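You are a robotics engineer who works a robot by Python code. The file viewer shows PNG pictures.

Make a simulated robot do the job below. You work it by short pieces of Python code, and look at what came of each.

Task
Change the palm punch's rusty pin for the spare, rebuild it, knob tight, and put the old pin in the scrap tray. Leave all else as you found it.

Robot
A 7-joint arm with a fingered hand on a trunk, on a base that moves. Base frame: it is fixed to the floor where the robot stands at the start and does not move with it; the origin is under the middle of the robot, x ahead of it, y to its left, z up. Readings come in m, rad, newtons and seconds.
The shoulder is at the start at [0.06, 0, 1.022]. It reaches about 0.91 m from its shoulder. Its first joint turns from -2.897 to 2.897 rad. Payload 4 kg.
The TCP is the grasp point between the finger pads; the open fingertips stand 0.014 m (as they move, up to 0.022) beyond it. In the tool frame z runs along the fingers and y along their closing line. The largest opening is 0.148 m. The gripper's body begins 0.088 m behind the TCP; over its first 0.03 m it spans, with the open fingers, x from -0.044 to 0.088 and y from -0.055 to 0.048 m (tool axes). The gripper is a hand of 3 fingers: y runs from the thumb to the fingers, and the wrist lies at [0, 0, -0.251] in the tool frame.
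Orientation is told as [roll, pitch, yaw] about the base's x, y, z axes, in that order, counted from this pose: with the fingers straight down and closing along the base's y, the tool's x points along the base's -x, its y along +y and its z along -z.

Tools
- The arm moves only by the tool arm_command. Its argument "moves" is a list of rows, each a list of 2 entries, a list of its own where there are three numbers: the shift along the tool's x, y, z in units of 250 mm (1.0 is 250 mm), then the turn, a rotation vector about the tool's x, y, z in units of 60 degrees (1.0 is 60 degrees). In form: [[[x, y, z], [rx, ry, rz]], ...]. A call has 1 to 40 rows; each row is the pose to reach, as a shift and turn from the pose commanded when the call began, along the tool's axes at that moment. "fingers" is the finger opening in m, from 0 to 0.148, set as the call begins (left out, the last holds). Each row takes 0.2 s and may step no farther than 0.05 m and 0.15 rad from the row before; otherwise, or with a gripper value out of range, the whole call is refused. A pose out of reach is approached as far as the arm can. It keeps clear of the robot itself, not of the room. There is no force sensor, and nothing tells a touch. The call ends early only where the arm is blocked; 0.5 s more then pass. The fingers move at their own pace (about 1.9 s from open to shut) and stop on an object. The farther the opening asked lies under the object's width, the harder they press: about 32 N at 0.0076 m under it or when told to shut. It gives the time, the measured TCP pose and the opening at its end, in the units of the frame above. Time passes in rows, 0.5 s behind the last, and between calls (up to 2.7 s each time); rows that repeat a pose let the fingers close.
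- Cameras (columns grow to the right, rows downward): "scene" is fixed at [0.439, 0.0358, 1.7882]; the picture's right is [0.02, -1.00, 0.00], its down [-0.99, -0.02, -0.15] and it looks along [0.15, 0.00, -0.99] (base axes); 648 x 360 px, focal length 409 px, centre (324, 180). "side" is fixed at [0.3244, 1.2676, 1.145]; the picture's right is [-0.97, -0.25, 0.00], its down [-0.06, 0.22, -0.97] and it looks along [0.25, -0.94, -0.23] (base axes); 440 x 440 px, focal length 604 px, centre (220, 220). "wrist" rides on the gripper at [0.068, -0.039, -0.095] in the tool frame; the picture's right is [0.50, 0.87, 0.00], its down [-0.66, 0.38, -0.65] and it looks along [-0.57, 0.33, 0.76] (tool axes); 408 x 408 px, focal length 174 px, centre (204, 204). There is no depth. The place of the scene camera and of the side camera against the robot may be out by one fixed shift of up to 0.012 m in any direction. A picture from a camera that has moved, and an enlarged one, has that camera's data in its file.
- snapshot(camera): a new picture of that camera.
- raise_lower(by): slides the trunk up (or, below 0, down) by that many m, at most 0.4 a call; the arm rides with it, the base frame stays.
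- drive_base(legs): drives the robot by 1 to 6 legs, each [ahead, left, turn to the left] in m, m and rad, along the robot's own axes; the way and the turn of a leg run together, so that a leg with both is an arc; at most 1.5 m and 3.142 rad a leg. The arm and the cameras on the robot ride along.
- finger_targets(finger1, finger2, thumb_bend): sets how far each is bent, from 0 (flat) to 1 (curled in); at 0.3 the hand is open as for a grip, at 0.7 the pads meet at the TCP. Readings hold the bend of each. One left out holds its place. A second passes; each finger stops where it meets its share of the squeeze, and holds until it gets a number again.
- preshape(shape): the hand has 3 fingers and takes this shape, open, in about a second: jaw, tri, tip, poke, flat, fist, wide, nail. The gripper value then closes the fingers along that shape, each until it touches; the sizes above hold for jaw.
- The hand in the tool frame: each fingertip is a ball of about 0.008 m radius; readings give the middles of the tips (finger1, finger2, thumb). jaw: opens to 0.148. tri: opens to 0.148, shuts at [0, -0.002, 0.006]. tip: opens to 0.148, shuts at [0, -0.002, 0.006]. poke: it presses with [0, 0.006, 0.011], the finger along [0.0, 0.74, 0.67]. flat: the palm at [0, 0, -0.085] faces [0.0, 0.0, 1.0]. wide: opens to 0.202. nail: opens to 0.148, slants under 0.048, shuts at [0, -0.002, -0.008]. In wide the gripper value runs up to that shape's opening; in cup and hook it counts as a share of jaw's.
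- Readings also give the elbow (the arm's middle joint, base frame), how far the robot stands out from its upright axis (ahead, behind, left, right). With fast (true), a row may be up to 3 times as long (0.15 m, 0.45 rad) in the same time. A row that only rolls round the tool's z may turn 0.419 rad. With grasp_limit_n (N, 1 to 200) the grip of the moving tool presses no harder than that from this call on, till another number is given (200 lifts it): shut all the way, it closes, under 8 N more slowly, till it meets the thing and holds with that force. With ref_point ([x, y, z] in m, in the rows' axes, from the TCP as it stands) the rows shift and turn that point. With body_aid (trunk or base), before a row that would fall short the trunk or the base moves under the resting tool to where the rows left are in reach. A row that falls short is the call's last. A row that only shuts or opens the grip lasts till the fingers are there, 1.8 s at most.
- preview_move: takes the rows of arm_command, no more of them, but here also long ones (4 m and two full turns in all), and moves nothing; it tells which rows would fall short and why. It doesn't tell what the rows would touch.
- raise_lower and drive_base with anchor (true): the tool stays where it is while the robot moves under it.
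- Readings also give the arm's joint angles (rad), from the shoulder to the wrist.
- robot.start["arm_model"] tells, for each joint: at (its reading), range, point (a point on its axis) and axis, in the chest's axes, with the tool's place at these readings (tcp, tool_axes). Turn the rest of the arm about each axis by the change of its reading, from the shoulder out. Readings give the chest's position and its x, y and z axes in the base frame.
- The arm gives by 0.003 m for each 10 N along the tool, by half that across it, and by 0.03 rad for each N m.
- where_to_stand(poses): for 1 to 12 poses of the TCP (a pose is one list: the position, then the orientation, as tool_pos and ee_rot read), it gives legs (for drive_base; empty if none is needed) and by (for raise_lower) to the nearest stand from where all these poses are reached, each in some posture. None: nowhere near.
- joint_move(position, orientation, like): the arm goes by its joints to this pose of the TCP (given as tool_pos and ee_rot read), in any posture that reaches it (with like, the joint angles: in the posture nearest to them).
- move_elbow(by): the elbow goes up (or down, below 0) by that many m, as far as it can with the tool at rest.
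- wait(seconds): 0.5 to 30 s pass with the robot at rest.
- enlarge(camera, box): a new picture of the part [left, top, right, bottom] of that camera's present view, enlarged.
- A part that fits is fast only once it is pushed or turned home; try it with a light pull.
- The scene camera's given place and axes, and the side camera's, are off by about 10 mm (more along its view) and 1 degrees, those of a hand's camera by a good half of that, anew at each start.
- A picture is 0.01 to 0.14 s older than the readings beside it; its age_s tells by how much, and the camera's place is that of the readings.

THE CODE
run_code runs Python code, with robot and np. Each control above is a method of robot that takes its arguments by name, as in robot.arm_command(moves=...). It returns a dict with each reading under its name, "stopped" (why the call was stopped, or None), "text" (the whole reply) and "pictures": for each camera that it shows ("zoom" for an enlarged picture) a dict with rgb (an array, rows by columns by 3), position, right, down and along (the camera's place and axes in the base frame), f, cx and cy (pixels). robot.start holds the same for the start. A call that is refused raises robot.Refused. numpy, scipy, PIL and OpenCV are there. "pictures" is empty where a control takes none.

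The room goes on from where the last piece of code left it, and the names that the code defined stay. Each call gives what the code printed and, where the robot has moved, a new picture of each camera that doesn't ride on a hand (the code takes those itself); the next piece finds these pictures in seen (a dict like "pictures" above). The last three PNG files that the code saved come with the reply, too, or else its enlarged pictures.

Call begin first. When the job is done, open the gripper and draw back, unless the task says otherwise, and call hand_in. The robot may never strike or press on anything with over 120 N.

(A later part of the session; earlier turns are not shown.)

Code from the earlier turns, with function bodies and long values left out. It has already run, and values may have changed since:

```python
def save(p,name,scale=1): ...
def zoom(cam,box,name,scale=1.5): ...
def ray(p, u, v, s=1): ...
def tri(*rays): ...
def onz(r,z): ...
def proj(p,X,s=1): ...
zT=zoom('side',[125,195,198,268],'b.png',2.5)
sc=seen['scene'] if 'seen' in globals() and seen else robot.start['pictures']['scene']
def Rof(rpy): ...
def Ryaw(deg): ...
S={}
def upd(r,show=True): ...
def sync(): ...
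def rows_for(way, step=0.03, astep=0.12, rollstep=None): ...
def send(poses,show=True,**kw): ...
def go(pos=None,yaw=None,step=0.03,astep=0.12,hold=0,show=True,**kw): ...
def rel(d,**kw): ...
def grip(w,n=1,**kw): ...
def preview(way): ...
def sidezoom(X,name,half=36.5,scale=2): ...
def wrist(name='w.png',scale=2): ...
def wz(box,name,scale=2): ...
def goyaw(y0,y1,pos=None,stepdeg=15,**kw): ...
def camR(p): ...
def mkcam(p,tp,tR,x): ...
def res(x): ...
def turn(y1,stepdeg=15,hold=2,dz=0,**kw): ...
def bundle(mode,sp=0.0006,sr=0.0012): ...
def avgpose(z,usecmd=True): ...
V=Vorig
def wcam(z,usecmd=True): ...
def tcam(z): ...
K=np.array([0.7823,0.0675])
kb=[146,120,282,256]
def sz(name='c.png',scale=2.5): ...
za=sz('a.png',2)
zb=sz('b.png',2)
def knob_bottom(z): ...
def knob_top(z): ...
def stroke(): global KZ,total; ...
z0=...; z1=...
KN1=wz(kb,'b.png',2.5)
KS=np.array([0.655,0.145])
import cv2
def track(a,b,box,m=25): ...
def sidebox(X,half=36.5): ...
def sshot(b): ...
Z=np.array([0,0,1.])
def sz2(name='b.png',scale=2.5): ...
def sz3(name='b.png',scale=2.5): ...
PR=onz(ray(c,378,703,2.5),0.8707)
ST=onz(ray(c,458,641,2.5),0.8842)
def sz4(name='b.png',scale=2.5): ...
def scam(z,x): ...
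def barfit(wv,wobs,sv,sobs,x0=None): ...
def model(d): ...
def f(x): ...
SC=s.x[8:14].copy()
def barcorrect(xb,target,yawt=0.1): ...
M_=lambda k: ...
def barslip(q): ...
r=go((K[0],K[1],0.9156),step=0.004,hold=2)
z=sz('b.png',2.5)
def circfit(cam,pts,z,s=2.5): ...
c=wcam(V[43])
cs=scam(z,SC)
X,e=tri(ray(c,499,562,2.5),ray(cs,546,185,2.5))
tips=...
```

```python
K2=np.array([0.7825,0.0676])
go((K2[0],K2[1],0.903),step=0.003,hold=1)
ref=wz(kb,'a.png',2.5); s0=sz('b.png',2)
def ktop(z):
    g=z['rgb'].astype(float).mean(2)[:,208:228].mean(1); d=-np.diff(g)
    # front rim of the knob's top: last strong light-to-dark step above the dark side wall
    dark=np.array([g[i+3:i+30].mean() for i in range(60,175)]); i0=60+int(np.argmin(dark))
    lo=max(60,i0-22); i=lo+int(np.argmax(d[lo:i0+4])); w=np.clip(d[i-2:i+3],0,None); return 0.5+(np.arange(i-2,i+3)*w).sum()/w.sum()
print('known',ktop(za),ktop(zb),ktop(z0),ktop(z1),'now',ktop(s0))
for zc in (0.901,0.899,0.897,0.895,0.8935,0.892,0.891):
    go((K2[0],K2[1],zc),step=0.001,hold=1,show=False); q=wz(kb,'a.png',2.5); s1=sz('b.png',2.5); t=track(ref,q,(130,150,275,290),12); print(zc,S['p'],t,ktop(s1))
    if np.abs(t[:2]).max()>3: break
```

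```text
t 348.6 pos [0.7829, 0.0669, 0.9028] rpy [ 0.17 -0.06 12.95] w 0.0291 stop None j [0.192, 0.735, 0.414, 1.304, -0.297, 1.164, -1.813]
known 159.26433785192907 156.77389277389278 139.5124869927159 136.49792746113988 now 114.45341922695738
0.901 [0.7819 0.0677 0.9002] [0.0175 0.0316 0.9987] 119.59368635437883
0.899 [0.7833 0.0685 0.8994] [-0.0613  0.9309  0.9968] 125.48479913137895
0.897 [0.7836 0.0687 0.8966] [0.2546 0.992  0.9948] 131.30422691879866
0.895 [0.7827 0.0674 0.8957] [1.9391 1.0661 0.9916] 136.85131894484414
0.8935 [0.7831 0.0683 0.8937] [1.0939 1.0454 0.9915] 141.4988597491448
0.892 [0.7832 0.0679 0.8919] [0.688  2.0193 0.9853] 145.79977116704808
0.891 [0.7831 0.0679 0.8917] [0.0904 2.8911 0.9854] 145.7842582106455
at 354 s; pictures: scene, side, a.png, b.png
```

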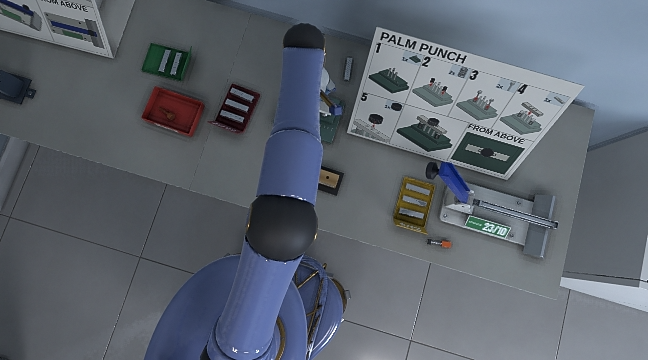

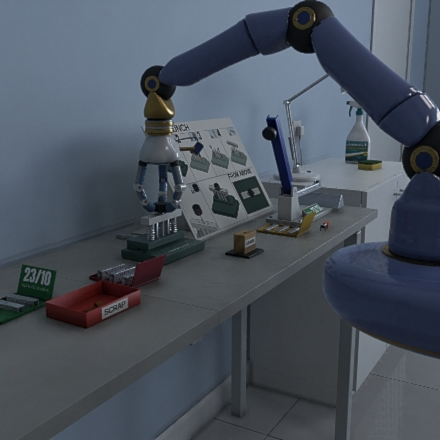

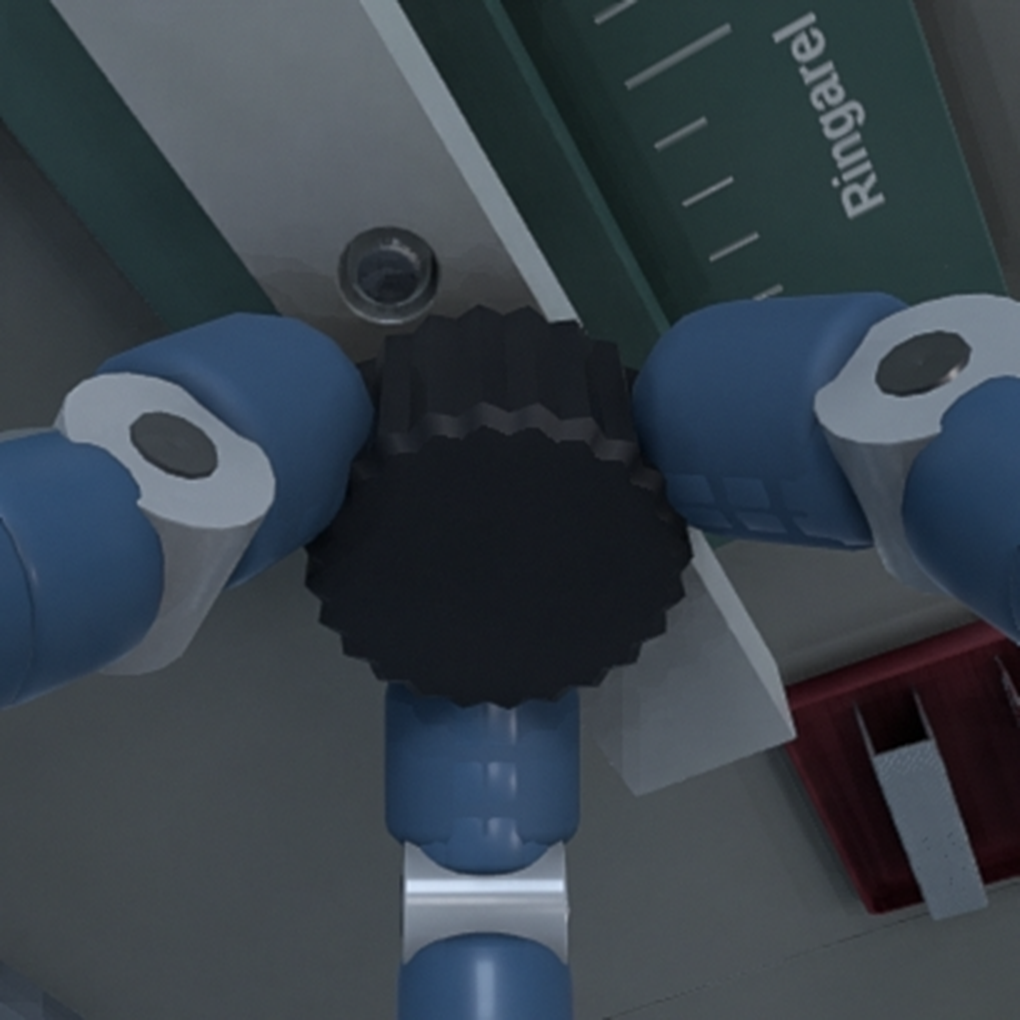

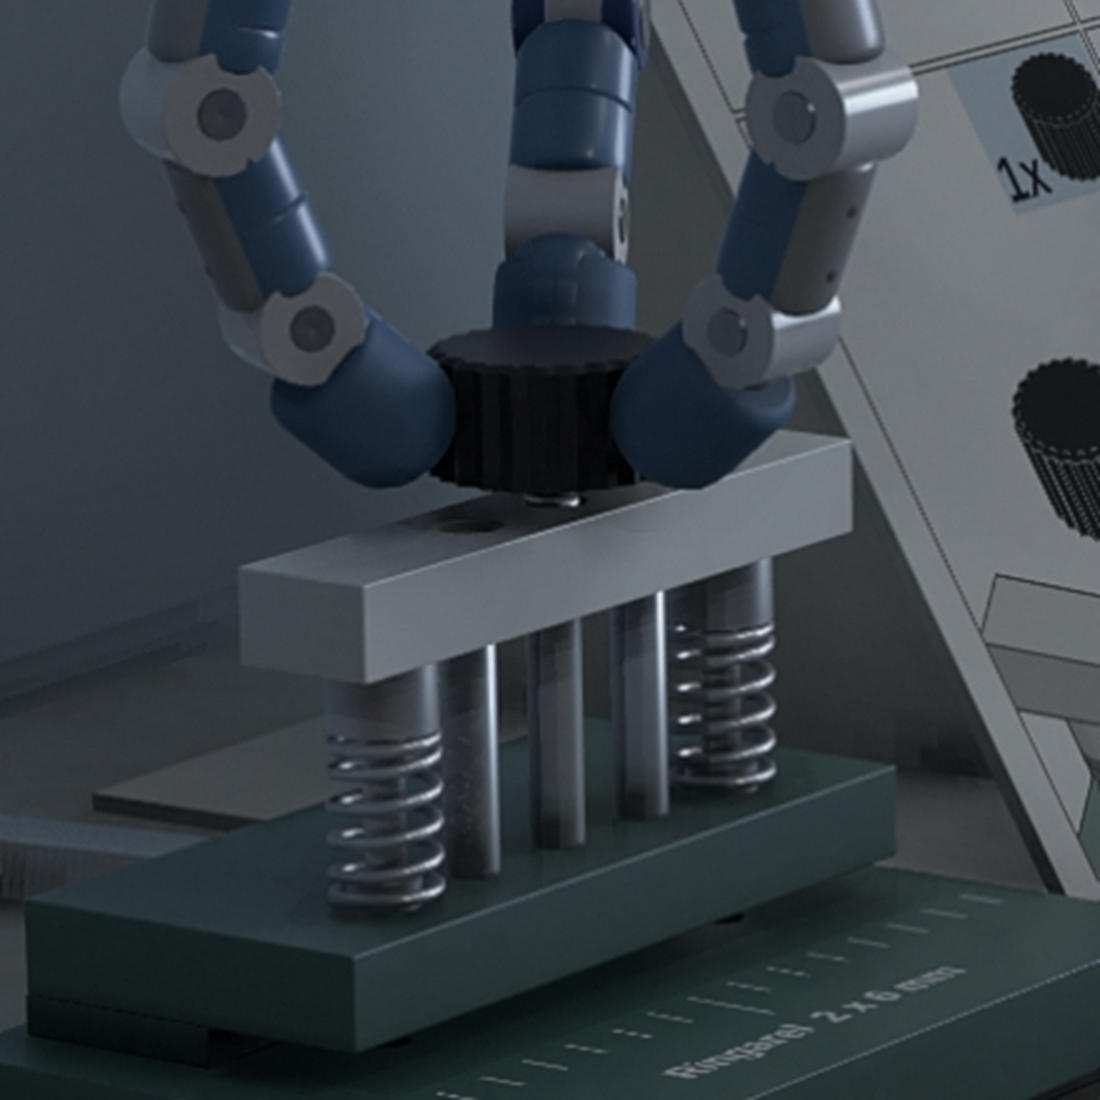

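```python
S['yaw']=13
go((K[0],K[1],0.8908))
turn(-107,10,dz=-0.0004); s1=sz('a.png',2); print(ktop(s1),S['r']['fingertips'])
turn(-227,10,dz=-0.0004); s1=sz('a.png',2); print(ktop(s1),S['r']['fingertips'])
rel(Z*0.003,hold=2); s2=sz('b.png',2); print(ktop(s2))
```

```text
t 354.4 pos [0.7831, 0.0679, 0.8917] rpy [ 0.11 -0.17 12.89] w 0.0289 stop None j [0.192, 0.747, 0.412, 1.318, -0.302, 1.136, -1.81]
t 357.3 pos [0.7824, 0.0652, 0.8914] rpy [   0.23   -0.34 -106.74] w 0.0288 stop None j [-0.086, 0.709, -0.047, 1.325, 0.028, 1.103, 0.07]
147.21707818930042 [[0.0198, 0.0121, 0.0047], [-0.0184, 0.0103, 0.0054], [0.0003, -0.0215, 0.0051]]
t 360.2 pos [0.7802, 0.0685, 0.891] rpy [  0.06  -0.23 132.81] w 0.0291 stop None j [-0.354, 0.761, -0.496, 1.323, 0.368, 1.15, 1.957]
148.41176470588235 [[0.0198, 0.0121, 0.0047], [-0.0174, 0.0083, 0.0061], [0.0003, -0.0215, 0.0051]]
t 361.0 pos [0.7802, 0.0685, 0.8914] rpy [  0.11  -0.23 132.81] w 0.0292 stop None j [-0.354, 0.761, -0.496, 1.323, 0.368, 1.154, 1.958]
148.4041474654378
at 361 s; pictures: scene, side, a.png, b.png
```

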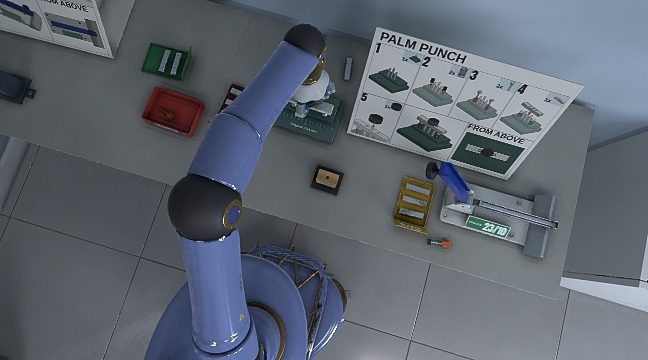

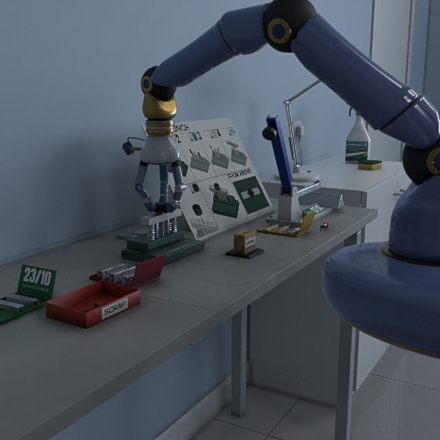

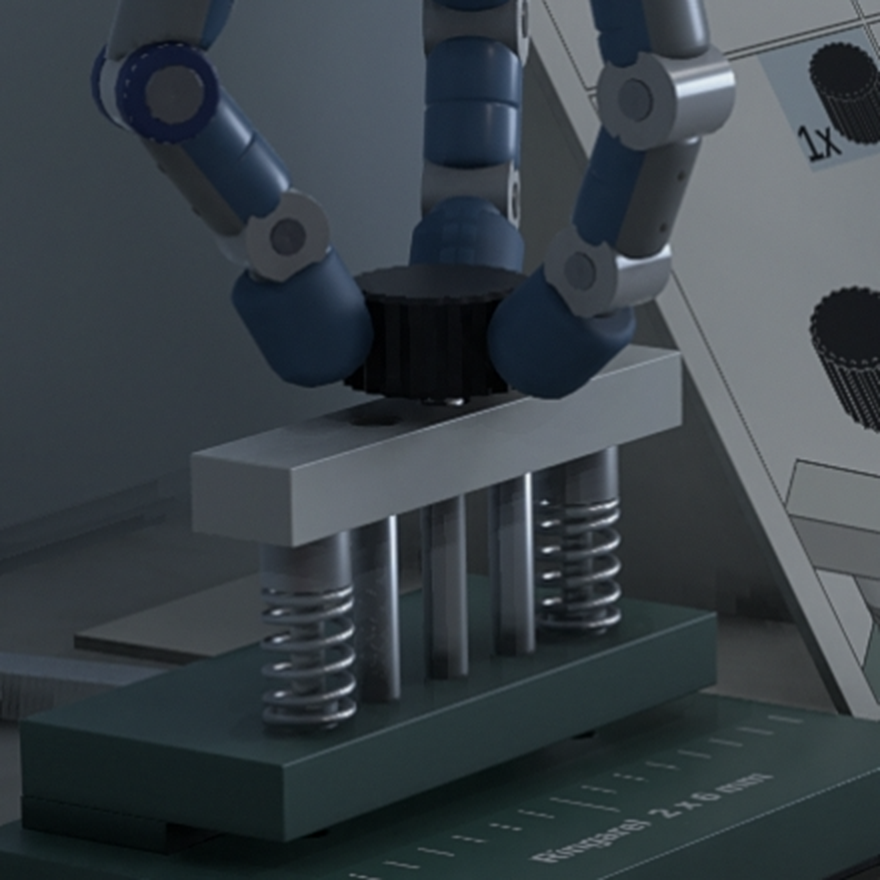

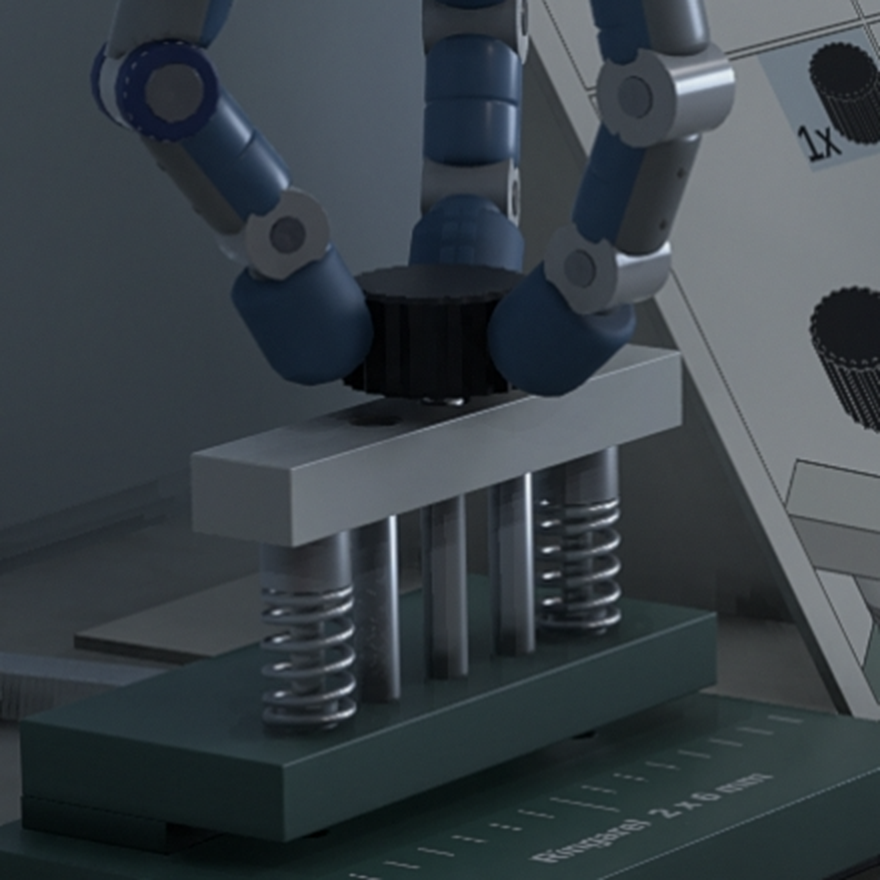

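```python
zT2=dict(zT); zT2['rgb']=np.roll(zT['rgb'],90,axis=0); print('tight at start',ktop(zT2)+0.41)
kt=ktop(s2)
def zfor(kt): return 0.8876+(159.8-kt)*0.000366
for i in range(4):
    go((K[0],K[1],zfor(kt)),show=False)
    grip(0.046,3,show=False)
    turn(13,20,show=False)
    r=grip(0.0,4,grasp_limit_n=12,show=False)
    r=turn(-227,10,dz=-0.00085)
    s1=sz('a.png',2); kt=ktop(s1); print(kt,r['fingertips'])
```

```text
tight at start 159.95184704184703
t 373.6 pos [0.7818, 0.068, 0.8911] rpy [ -0.17  -0.11 132.93] w 0.0299 stop None j [-0.344, 0.759, -0.48, 1.321, 0.36, 1.147, 1.958]
150.52091633466136 [[0.0192, 0.0105, 0.0063], [-0.0176, 0.0112, 0.0044], [0.0006, -0.0215, 0.0049]]
t 385.5 pos [0.7817, 0.068, 0.8917] rpy [  0.06  -0.17 133.1 ] w 0.0274 stop None j [-0.342, 0.759, -0.473, 1.319, 0.351, 1.148, 1.965]
152.84619395203336 [[0.0191, 0.0111, 0.006], [-0.0182, 0.0098, 0.0056], [0.0005, -0.0212, 0.0049]]
t 397.5 pos [0.7814, 0.067, 0.8897] rpy [  0.    -0.17 132.87] w 0.0277 stop None j [-0.36, 0.768, -0.506, 1.319, 0.379, 1.152, 1.951]
155.40646766169155 [[0.0176, 0.0111, 0.0045], [-0.0181, 0.0116, 0.0061], [0.0004, -0.021, 0.0064]]
t 409.3 pos [0.7825, 0.0684, 0.8888] rpy [ -0.06   0.06 132.93] w 0.0291 stop None j [-0.351, 0.764, -0.49, 1.323, 0.368, 1.143, 1.957]
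157.5 [[0.0179, 0.0112, 0.0051], [-0.0189, 0.0105, 0.0054], [0.0005, -0.021, 0.0058]]
at 409 s; pictures: scene, side, a.png
```

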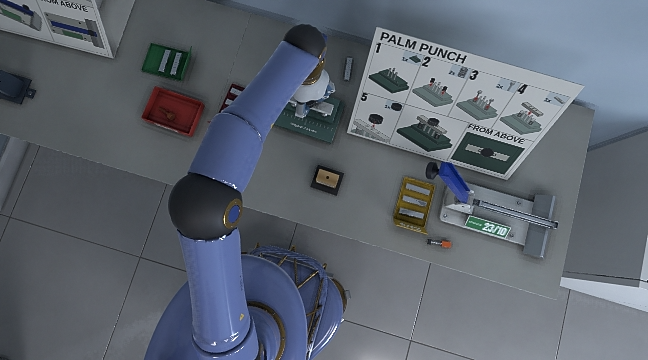

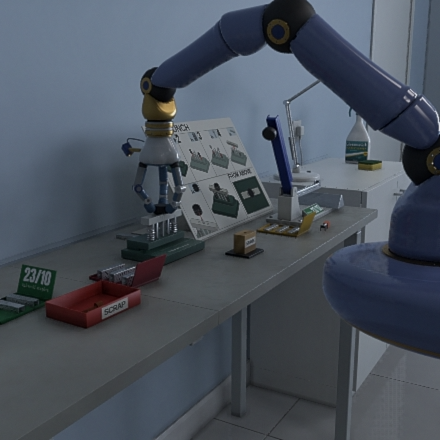

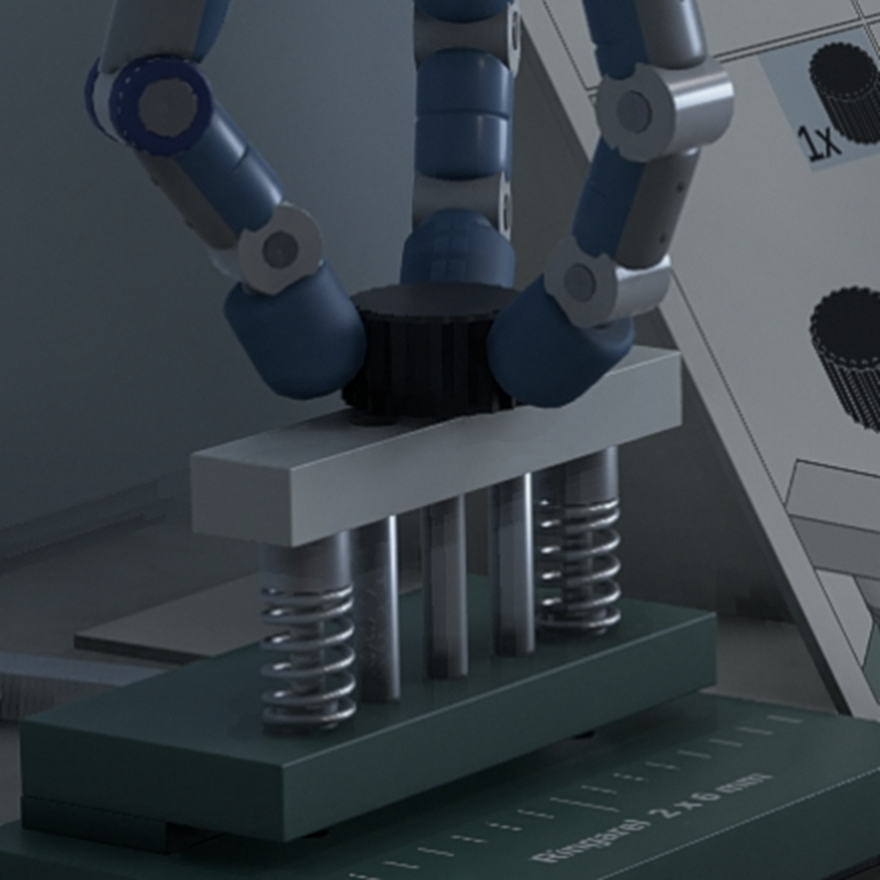

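```python
go((K[0],K[1],zfor(kt)),show=False); grip(0.046,3,show=False); turn(13,20,show=False)
r=grip(0.0,4,grasp_limit_n=12,show=False)
r=turn(-167,10,dz=-0.0006); print(r['fingertips'])
grip(0.046,3,show=False); go((K[0],K[1],0.8876),show=False); turn(13,20,show=False)
r=grip(0.0,4,grasp_limit_n=25); print(r['fingertips'])
def spread(r):
    t=np.array(r['fingertips']); a=np.degrees(np.arctan2(t[:,1],t[:,0])); return np.round([a[0]-30,a[1]-150 if a[1]>0 else a[1]+210],1)
sref=sz('b.png',2); print(ktop(sref),spread(r))
def basemove(z): return np.r_[track(sref,z,(2,345,40,420),8)[:2],track(sref,z,(335,295,375,350),8)[:2]]
for y in range(3,-140,-10):
    r=turn(y,5,hold=1,show=False); s1=sz('b.png',2); sp=spread(r); bm=basemove(s1)
    print(y,np.round(np.degrees(r['ee_rot'][2]),1),sp,r['tool_pos'],np.round(bm,2))
    if abs(sp.mean())>6 or np.abs(bm).max()>1: break
q=wz(kb,'a.png',2.5)
```

```text
t 420.4 pos [0.7805, 0.0693, 0.8891] rpy [  -0.17   -0.23 -167.07] w 0.0256 stop None j [-0.215, 0.728, -0.255, 1.325, 0.188, 1.119, 1.021]
[[0.02, 0.0105, 0.0064], [-0.0178, 0.0112, 0.0045], [0.0004, -0.02, 0.006]]
t 426.4 pos [0.7821, 0.0674, 0.8885] rpy [-0.17 -0.11 13.29] w 0.0281 stop None j [0.202, 0.752, 0.431, 1.326, -0.326, 1.127, -1.798]
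[[0.0193, 0.0105, 0.0047], [-0.018, 0.0105, 0.0054], [-0.0002, -0.0199, 0.005]]
159.45087719298246 [-1.5 -0.3]
3 3.2 [-1.5  1.1] [0.782, 0.0672, 0.8885] [ 0.    0.03  0.03 -0.01]
-7 -6.6 [-1.5 -3.2] [0.7819, 0.0669, 0.8885] [ 0.01  0.06  0.05 -0.01]
-17 -16.6 [-3.6 -3.2] [0.7825, 0.0671, 0.8885] [ 0.01  0.08  0.05 -0.01]
-27 -26.9 [-3.6 -3.2] [0.7822, 0.0671, 0.8886] [ 0.02  0.07  0.07 -0.01]
-37 -36.6 [-3.6 -3.2] [0.7821, 0.0667, 0.8885] [ 0.02  0.09  0.07 -0.01]
-47 -46.4 [-5.9 -8.1] [0.7829, 0.0651, 0.8879] [ 0.02  0.07  0.09 -0.01]
at 431 s; pictures: scene, side, b.png, a.png
```

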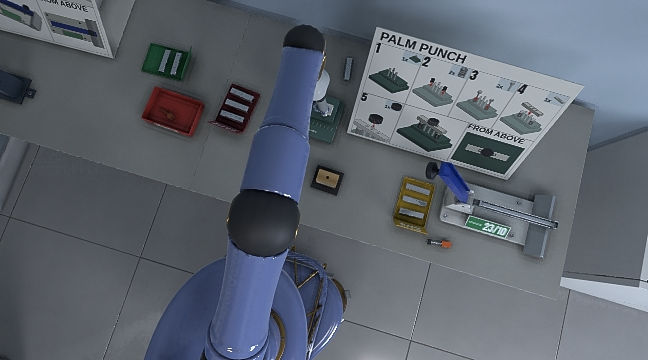

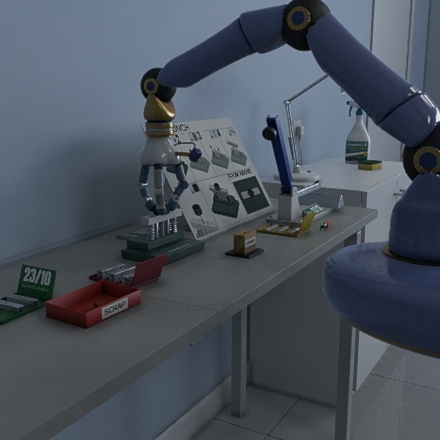

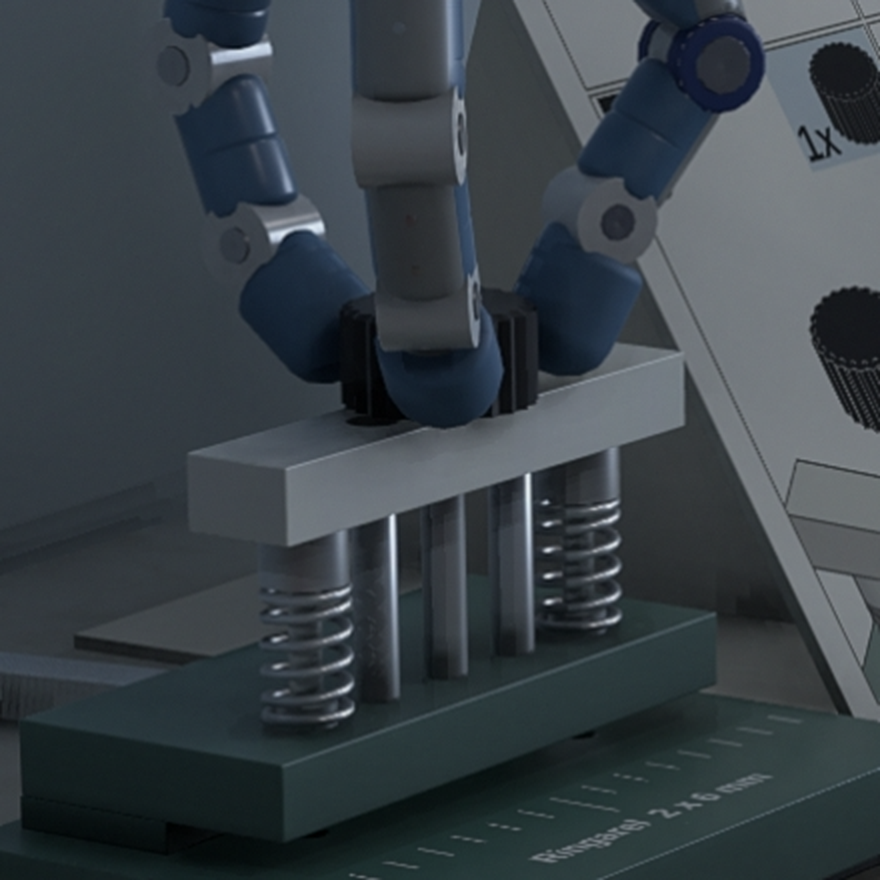

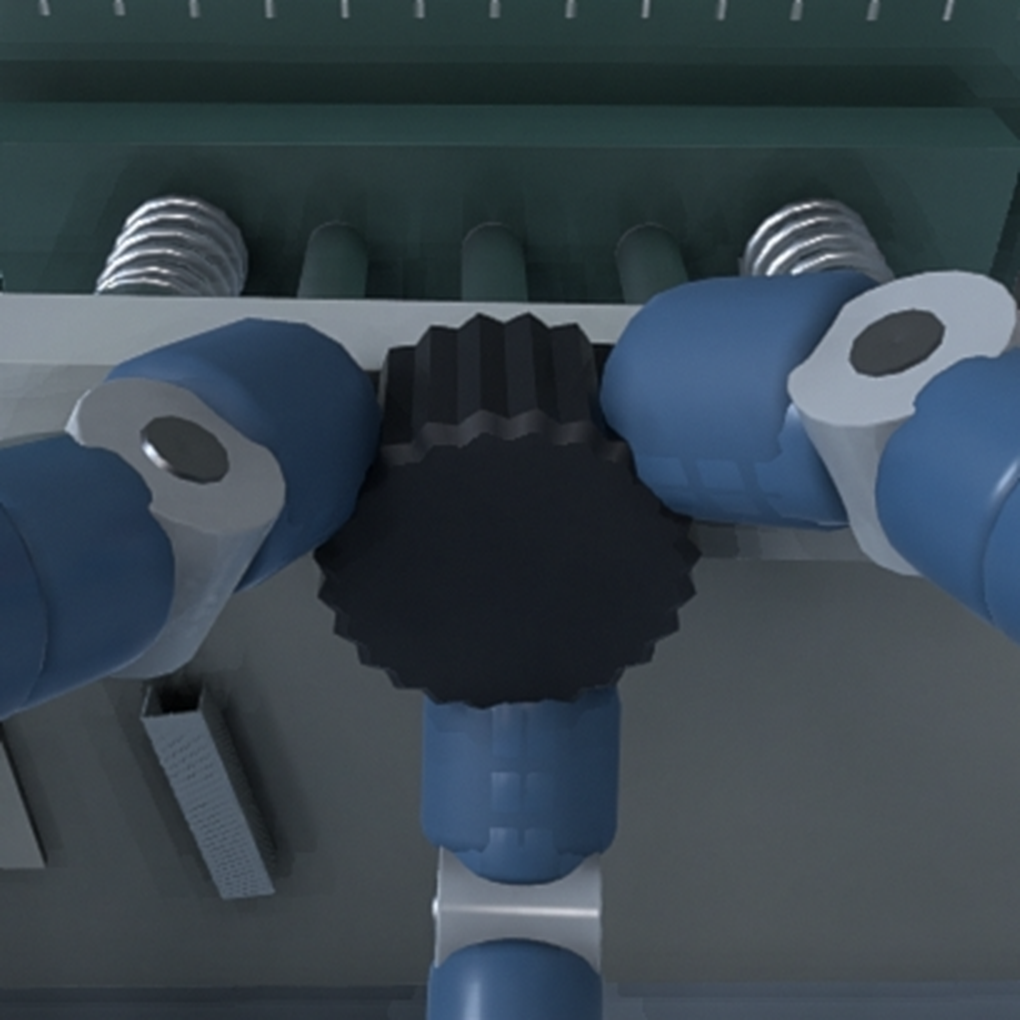

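```python
from scipy.ndimage import map_coordinates
def teeth(q):
    # knob angle (mod 15 deg, base frame) from the toothed outline of the top rim
    c=wcam(q,False); g=q['rgb'].astype(float).mean(2); zt=0.8885
    az=np.arctan2(*(c['position'][:2]-K)[::-1]); th=az+np.pi+np.radians(np.linspace(-85,85,341)); rs=np.linspace(0.0135,0.0215,81)
    Xs=np.stack([K[0]+rs[None]*np.cos(th)[:,None],K[1]+rs[None]*np.sin(th)[:,None],np.full((len(th),len(rs)),zt)],-1)
    d=Xs-c['position']; zz_=d@c['along']; u=c['cx']+c['f']*(d@c['right'])/zz_; v=c['cy']+c['f']*(d@c['down'])/zz_
    I=map_coordinates(g,[v,u],order=1); G=np.diff(I,axis=1); rr=rs[:-1][np.argmax(cv2.GaussianBlur(G,(0,0),1.0),1)]
    Q=np.c_[rr*np.cos(th),rr*np.sin(th)]; A=np.c_[2*Q,np.ones(len(Q))]; x=np.linalg.lstsq(A,(Q**2).sum(1),rcond=None)[0]
    Q=Q-x[:2]; a=np.arctan2(Q[:,1],Q[:,0]); r_=np.linalg.norm(Q,axis=1); r_=np.clip(r_-np.median(r_),-0.001,0.001)
    F=(r_*np.exp(24j*a)).mean(); return round(float(np.degrees(np.angle(F))/24%15),1),round(float(abs(F)*2000),2)
print('start state',teeth(V[7]) , teeth(z1 if False else q))
for y in (-52,-57,-62,-67):
    r=turn(y,2.5,hold=1,show=False); s1=sz('b.png',2); sp=spread(r); bm=basemove(s1); q=wz(kb,'a.png',2.5)
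    print(y,np.round(np.degrees(r['ee_rot'][2]),1),sp,r['tool_pos'],np.round(bm,2),teeth(q))
    if abs(sp.mean())>17 or np.abs(bm).max()>1: break
```

```text
start state (4.0, 0.48) (7.1, 0.45)
-52 -51.3 [-6.7 -7.6] [0.7823, 0.0674, 0.8865] [-0.02  0.1   0.11 -0.02] (2.8, 0.45)
-57 -56.4 [-1.8 -1. ] [0.7827, 0.0668, 0.8872] [-0.02  0.1   0.12 -0.01] (10.4, 0.43)
-62 -61.2 [-2.2 -1. ] [0.7826, 0.0673, 0.8871] [-0.03  0.11  0.1  -0.02] (3.7, 0.41)
-67 -66.1 [-0.2  1.5] [0.781, 0.0687, 0.8867] [-0.05  0.1   0.08 -0.01] (12.4, 0.36)
at 435 s; pictures: scene, side, b.png, a.png
```

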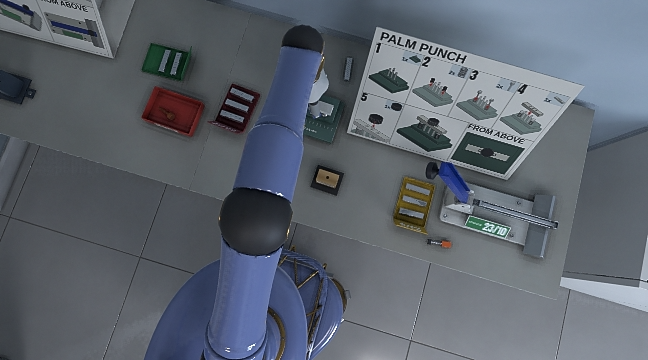

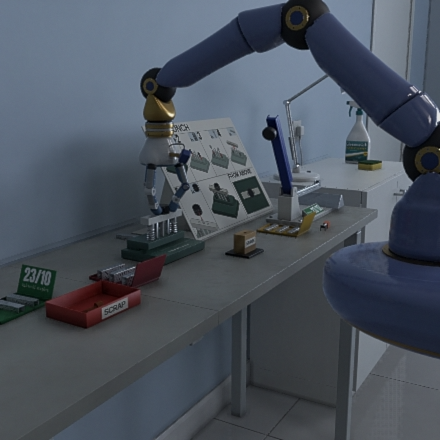

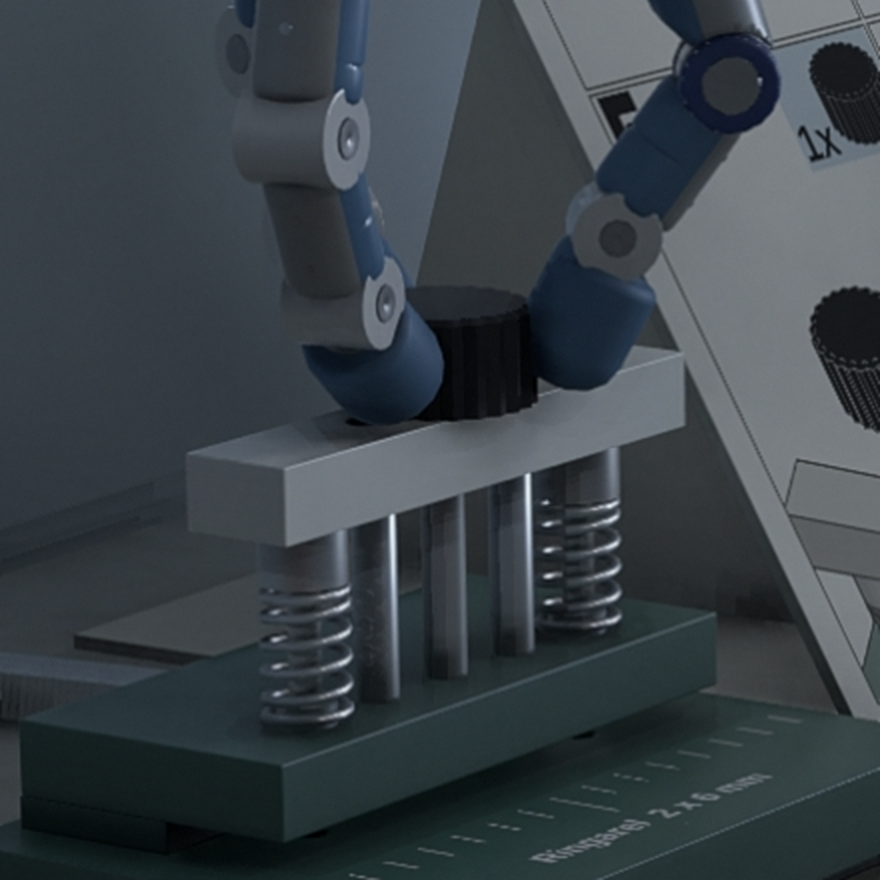

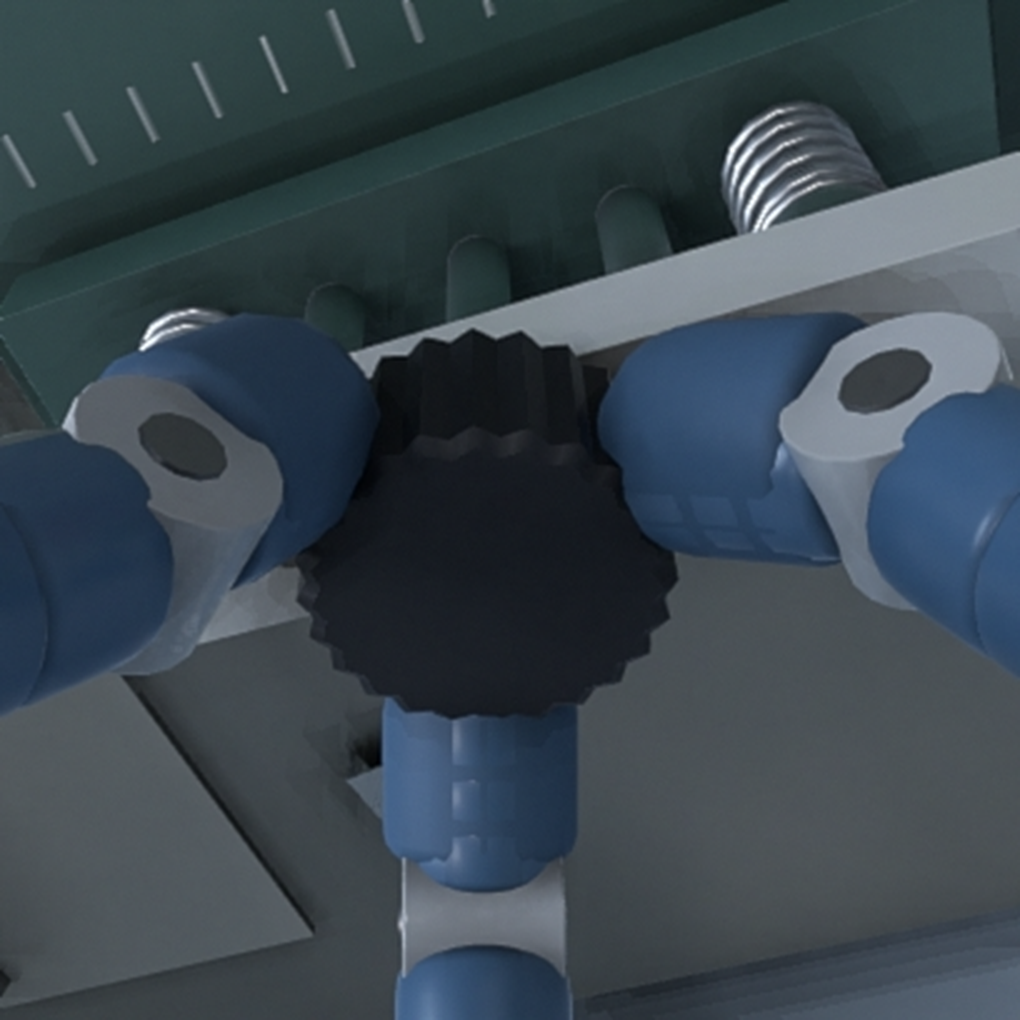

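```python
for y in range(-72,-128,-5):
    r=turn(y,2.5,hold=1,show=False); s1=sz('b.png',2); sp=spread(r); bm=basemove(s1); q=wz(kb,'a.png',2.5)
    print(y,np.round(np.degrees(r['ee_rot'][2]),1),sp,r['tool_pos'],np.round(bm,2),teeth(q),round(ktop(s1),2))
    if sp.mean()<-12 or np.abs(bm).max()>1: break
```

```text
-72 -71.3 [-0.2  1.5] [0.781, 0.0689, 0.8867] [-0.08  0.11  0.08 -0.01] (7.5, 0.4) 159.51
-77 -76.2 [3.8 2.1] [0.781, 0.0692, 0.8868] [-0.07  0.1   0.1  -0.02] (1.0, 0.13) 159.56
-82 -81.5 [3.8 2.1] [0.781, 0.0691, 0.8867] [-0.09  0.1   0.09 -0.01] (11.6, 0.46) 159.55
-87 -86.1 [0.7 2.7] [0.7814, 0.0689, 0.8867] [-0.08  0.08  0.09 -0.02] (9.5, 0.47) 159.59
-92 -91.2 [-2.6 -1.2] [0.7814, 0.0688, 0.8867] [-0.11  0.08  0.09 -0.03] (6.1, 0.37) 159.53
-97 -96.2 [-2.6 -1.2] [0.7814, 0.0688, 0.8867] [-0.11  0.05  0.11 -0.04] (3.6, 0.21) 159.61
-102 -100.8 [-5.7 -1.9] [0.7815, 0.0687, 0.8867] [-0.1   0.07  0.11 -0.04] (14.4, 0.37) 159.64
-107 -106.1 [-5.7 -2.8] [0.7824, 0.0681, 0.8867] [-0.12  0.07  0.11 -0.04] (10.8, 0.34) 159.6
-112 -110.8 [ 1.3 -0.3] [0.7825, 0.0684, 0.8867] [-0.1   0.07  0.12 -0.03] (3.4, 0.38) 159.63
-117 -116.0 [-3.6 -4.5] [0.7826, 0.0682, 0.8866] [-0.11  0.08  0.14 -0.03] (1.0, 0.33) 159.65
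-122 -120.6 [-3.6 -4.5] [0.7828, 0.0682, 0.8866] [-0.1   0.08  0.18 -0.03] (8.7, 0.13) 159.64
-127 -125.6 [-3.6 -4.5] [0.7829, 0.0695, 0.8884] [-0.12  0.07  0.2  -0.03] (8.8, 0.26) 159.72
at 445 s; pictures: scene, side, b.png, a.png
```

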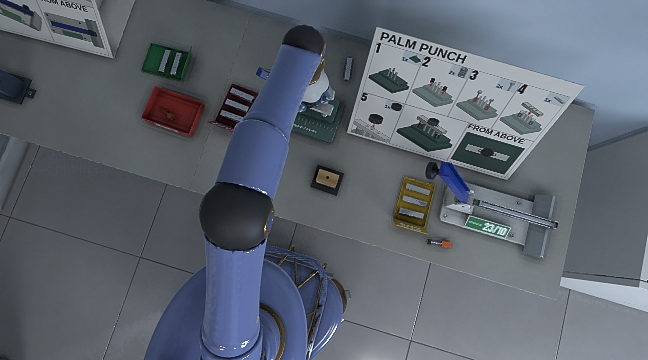

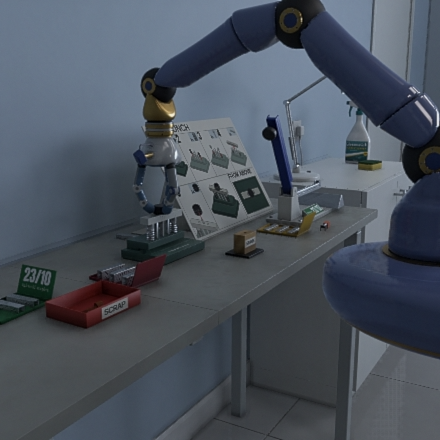

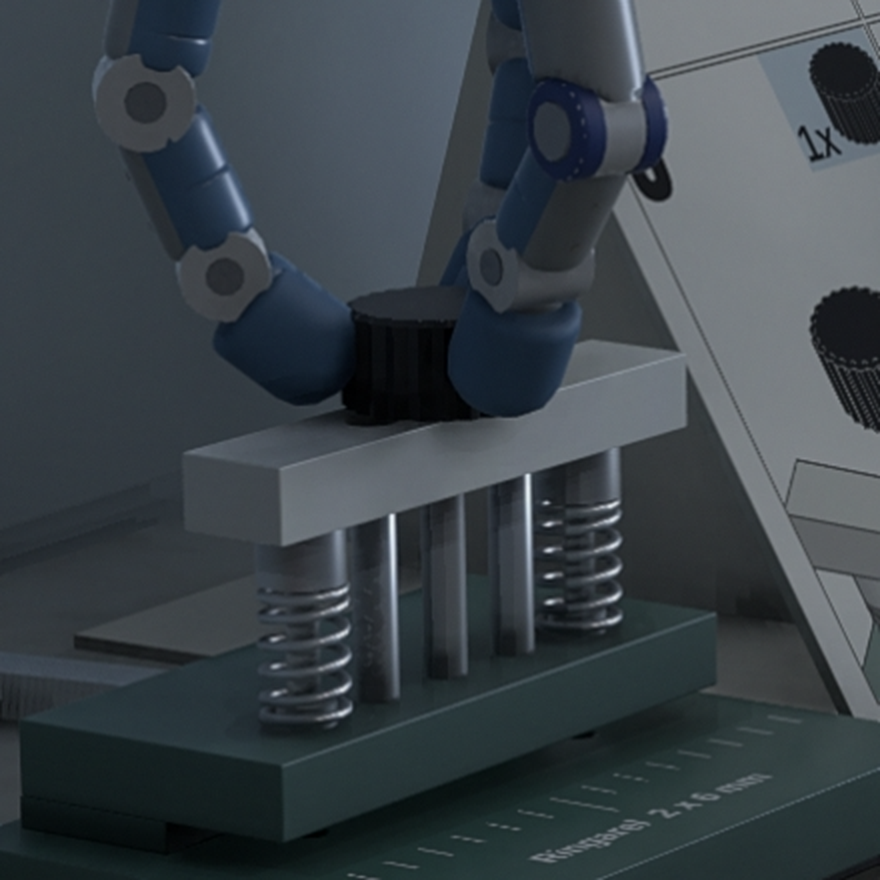

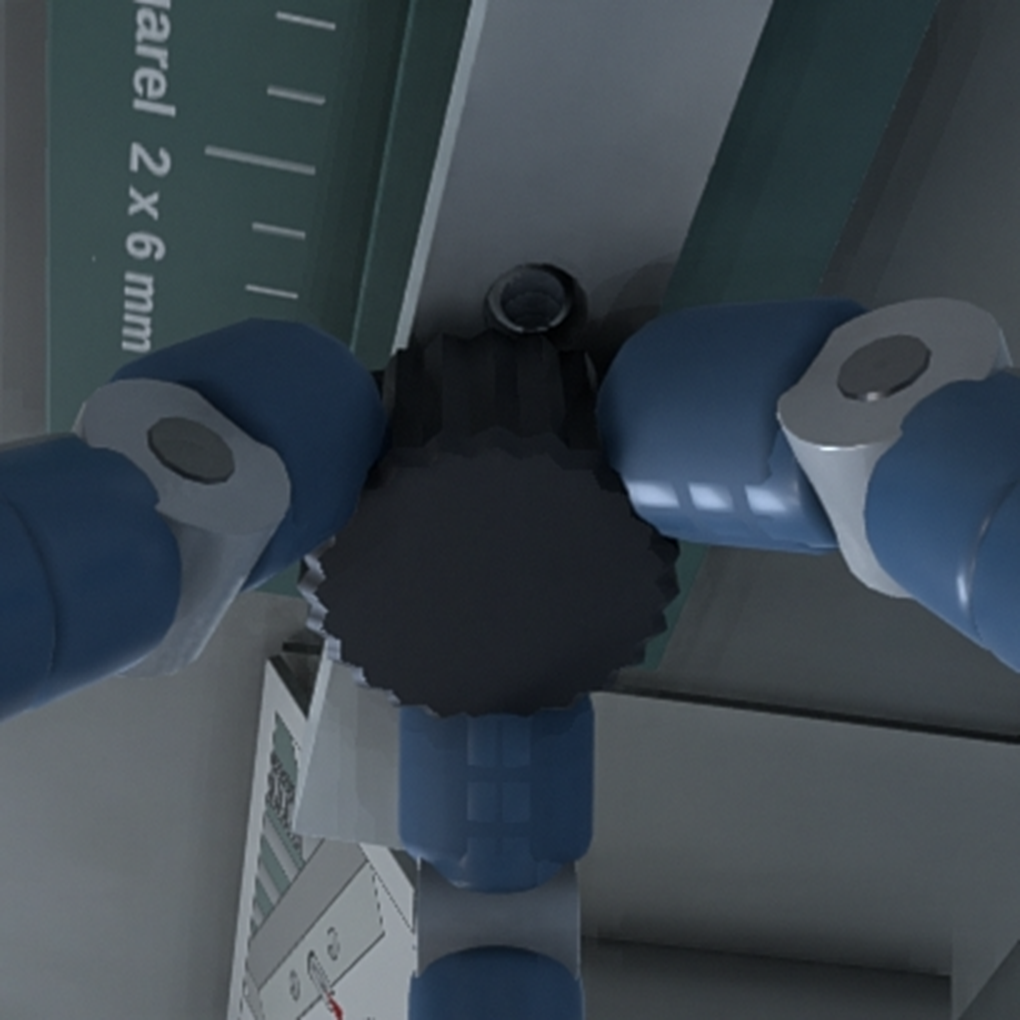

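```python
r=grip(0.046,4); q=wz(kb,'a.png',2); s1=sz('b.png',2); print(teeth(q),ktop(s1))
for y in (-122,-117,-112,-107):
    r=turn(y,5,hold=1,show=False); q=wz(kb,'a.png',2); print(y,np.round(np.degrees(r['ee_rot'][2]),1),teeth(q))
zN=zoom('side',[125,195,198,268],'b.png',2.5)
print('knob vs start',track(zT,zN,(185,58,235,118),6),'bar L',track(zT,zN,(90,130,170,190),10),'deck',track(zT,zN,(5,260,160,340),6))
```

```text
t 447.1 pos [0.7827, 0.0674, 0.8884] rpy [   0.29    0.11 -126.8 ] w 0.0475 stop None j [-0.12, 0.712, -0.101, 1.328, 0.072, 1.1, 0.394]
(7.8, 0.39) 160.4272603670972
-122 -121.9 (5.8, 0.11)
-117 -117.1 (7.9, 0.18)
-112 -112.3 (7.6, 0.09)
-107 -106.8 (10.1, 0.42)
knob vs start [2.5554 0.722  0.9664] bar L [-3.2772  0.3124  0.9172] deck [-0.6111  0.0408  0.997 ]
at 450 s; pictures: scene, side, a.png, b.png
```

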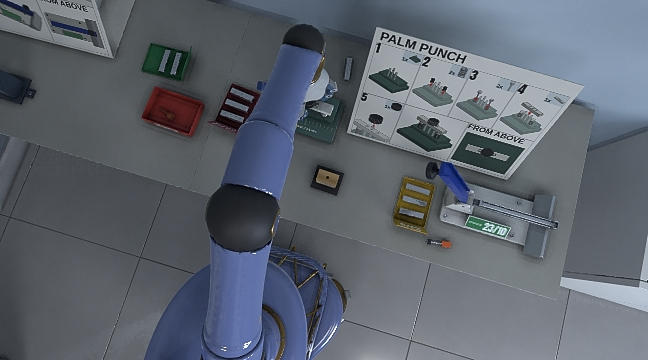

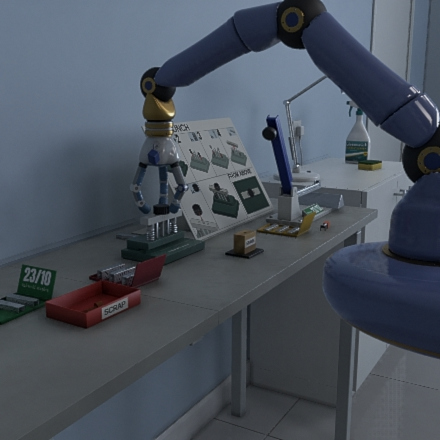

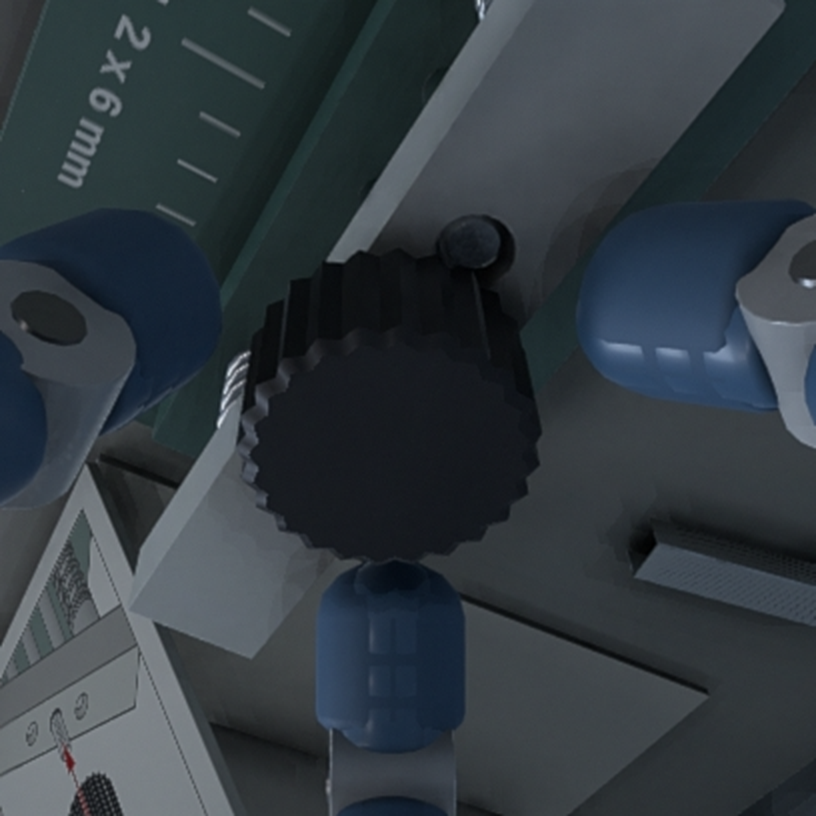

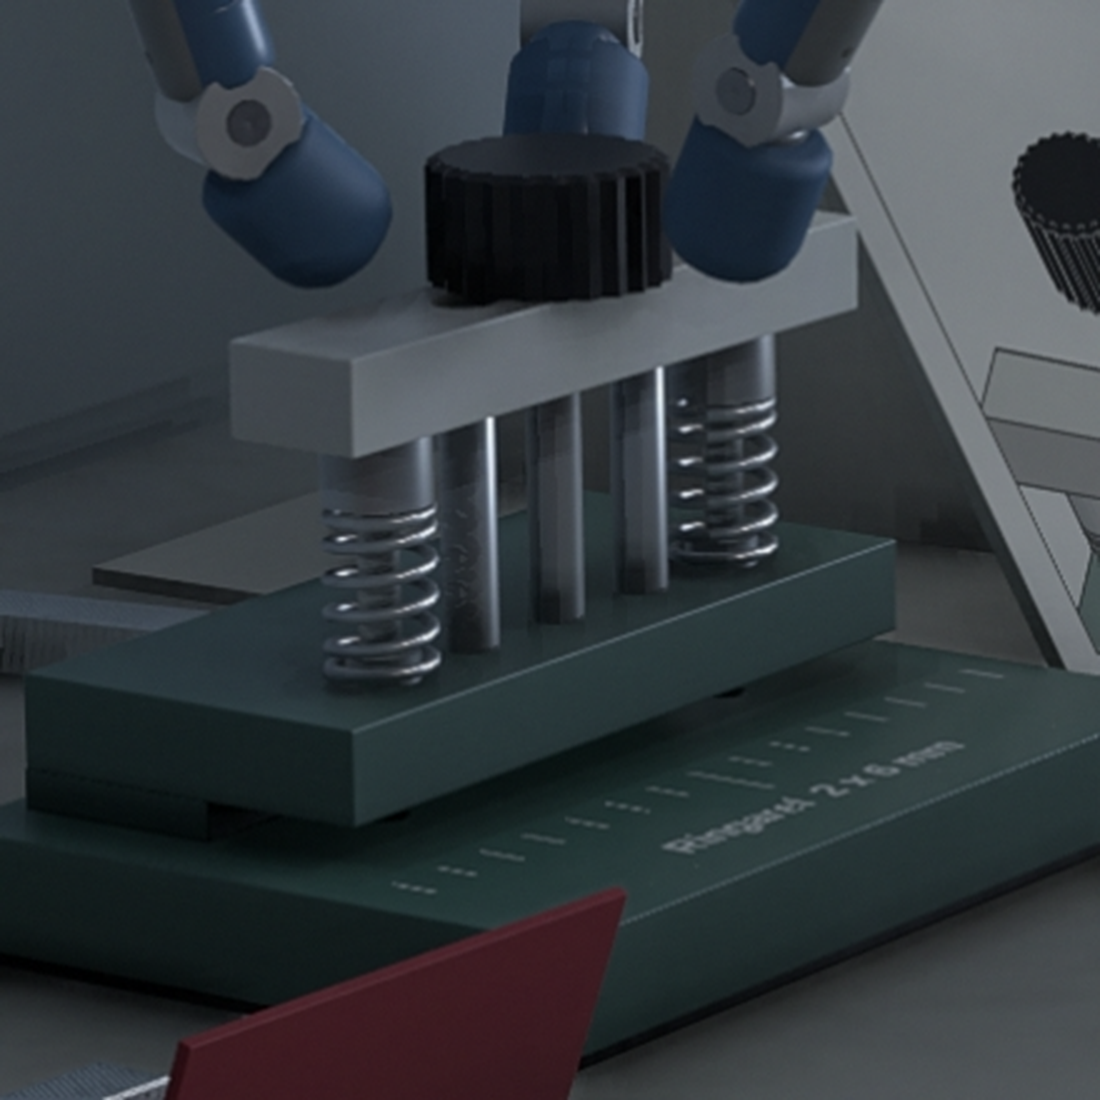

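```python
grip(0.06,2)
go((K[0],K[1],0.96),step=0.012)
turn(-17,20)
go((0.62,0.12,1.0),step=0.025)
go((0.47,0.02,1.02),step=0.025,fingers=0.148,hold=4)
upd(robot.wait(seconds=2))
f1=zoom('side',[125,195,198,268],'a.png',2.2)
f2=zoom('scene',[130,30,370,200],'b.png',2)
now=robot.snapshot(camera='scene')['pictures']['scene']
for n,b in {'punch':(272,82,345,145),'tray':(138,84,208,140),'redbox':(208,80,262,135),'green':(140,40,195,82),'spare':(308,162,346,197),'card':(350,30,580,150),'staples':(340,52,356,86),'yellow':(392,175,438,236),'stapler':(440,185,560,258)}.items():
    print(n,track(sc,now,b,8))
print('knob vs start',track(zT,f1,(165,48,275,122),6))
```

```text
t 450.7 pos [0.7831, 0.0681, 0.8886] rpy [   0.     -0.17 -106.91] w 0.0607 stop None j [-0.073, 0.716, -0.024, 1.321, 0.014, 1.105, 0.084]
t 452.8 pos [0.7819, 0.0674, 0.9598] rpy [   0.     -0.17 -106.91] w 0.0607 stop None j [-0.075, 0.648, -0.026, 1.213, 0.012, 1.281, 0.086]
t 454.3 pos [0.782, 0.0679, 0.9593] rpy [ -0.06  -0.17 -16.84] w 0.0607 stop None j [0.117, 0.661, 0.298, 1.218, -0.188, 1.285, -1.363]
t 456.4 pos [0.6211, 0.1201, 0.9986] rpy [ -0.17  -0.23 -17.07] w 0.0609 stop None j [0.208, 0.122, 0.342, 1.888, -0.047, 1.136, -1.382]
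t 458.9 pos [0.4699, 0.0212, 1.0189] rpy [ -0.11   0.   -17.13] w 0.1467 stop None j [0.417, -0.213, 0.066, 2.171, 0.014, 1.18, -1.89]
t 460.9 pos [0.4699, 0.0212, 1.0189] rpy [ -0.11   0.   -17.13] w 0.1467 stop None j [0.417, -0.213, 0.066, 2.171, 0.014, 1.18, -1.89]
punch [0.009  0.0632 0.9829]
tray [-0.053  -0.0825  0.9818]
redbox [ 0.0453 -0.009   0.9961]
green [-0.002   0.0234  0.9985]
spare [-0.0041 -0.2105  0.8979]
card [0.0057 0.0176 0.9887]
staples [0.0008 0.0025 0.9871]
yellow [-0.0069  0.0306  0.9897]
stapler [-0.0194 -0.0049  0.9892]
knob vs start [0.136  0.3937 0.9646]
at 461 s; pictures: scene, side, a.png, b.png
```

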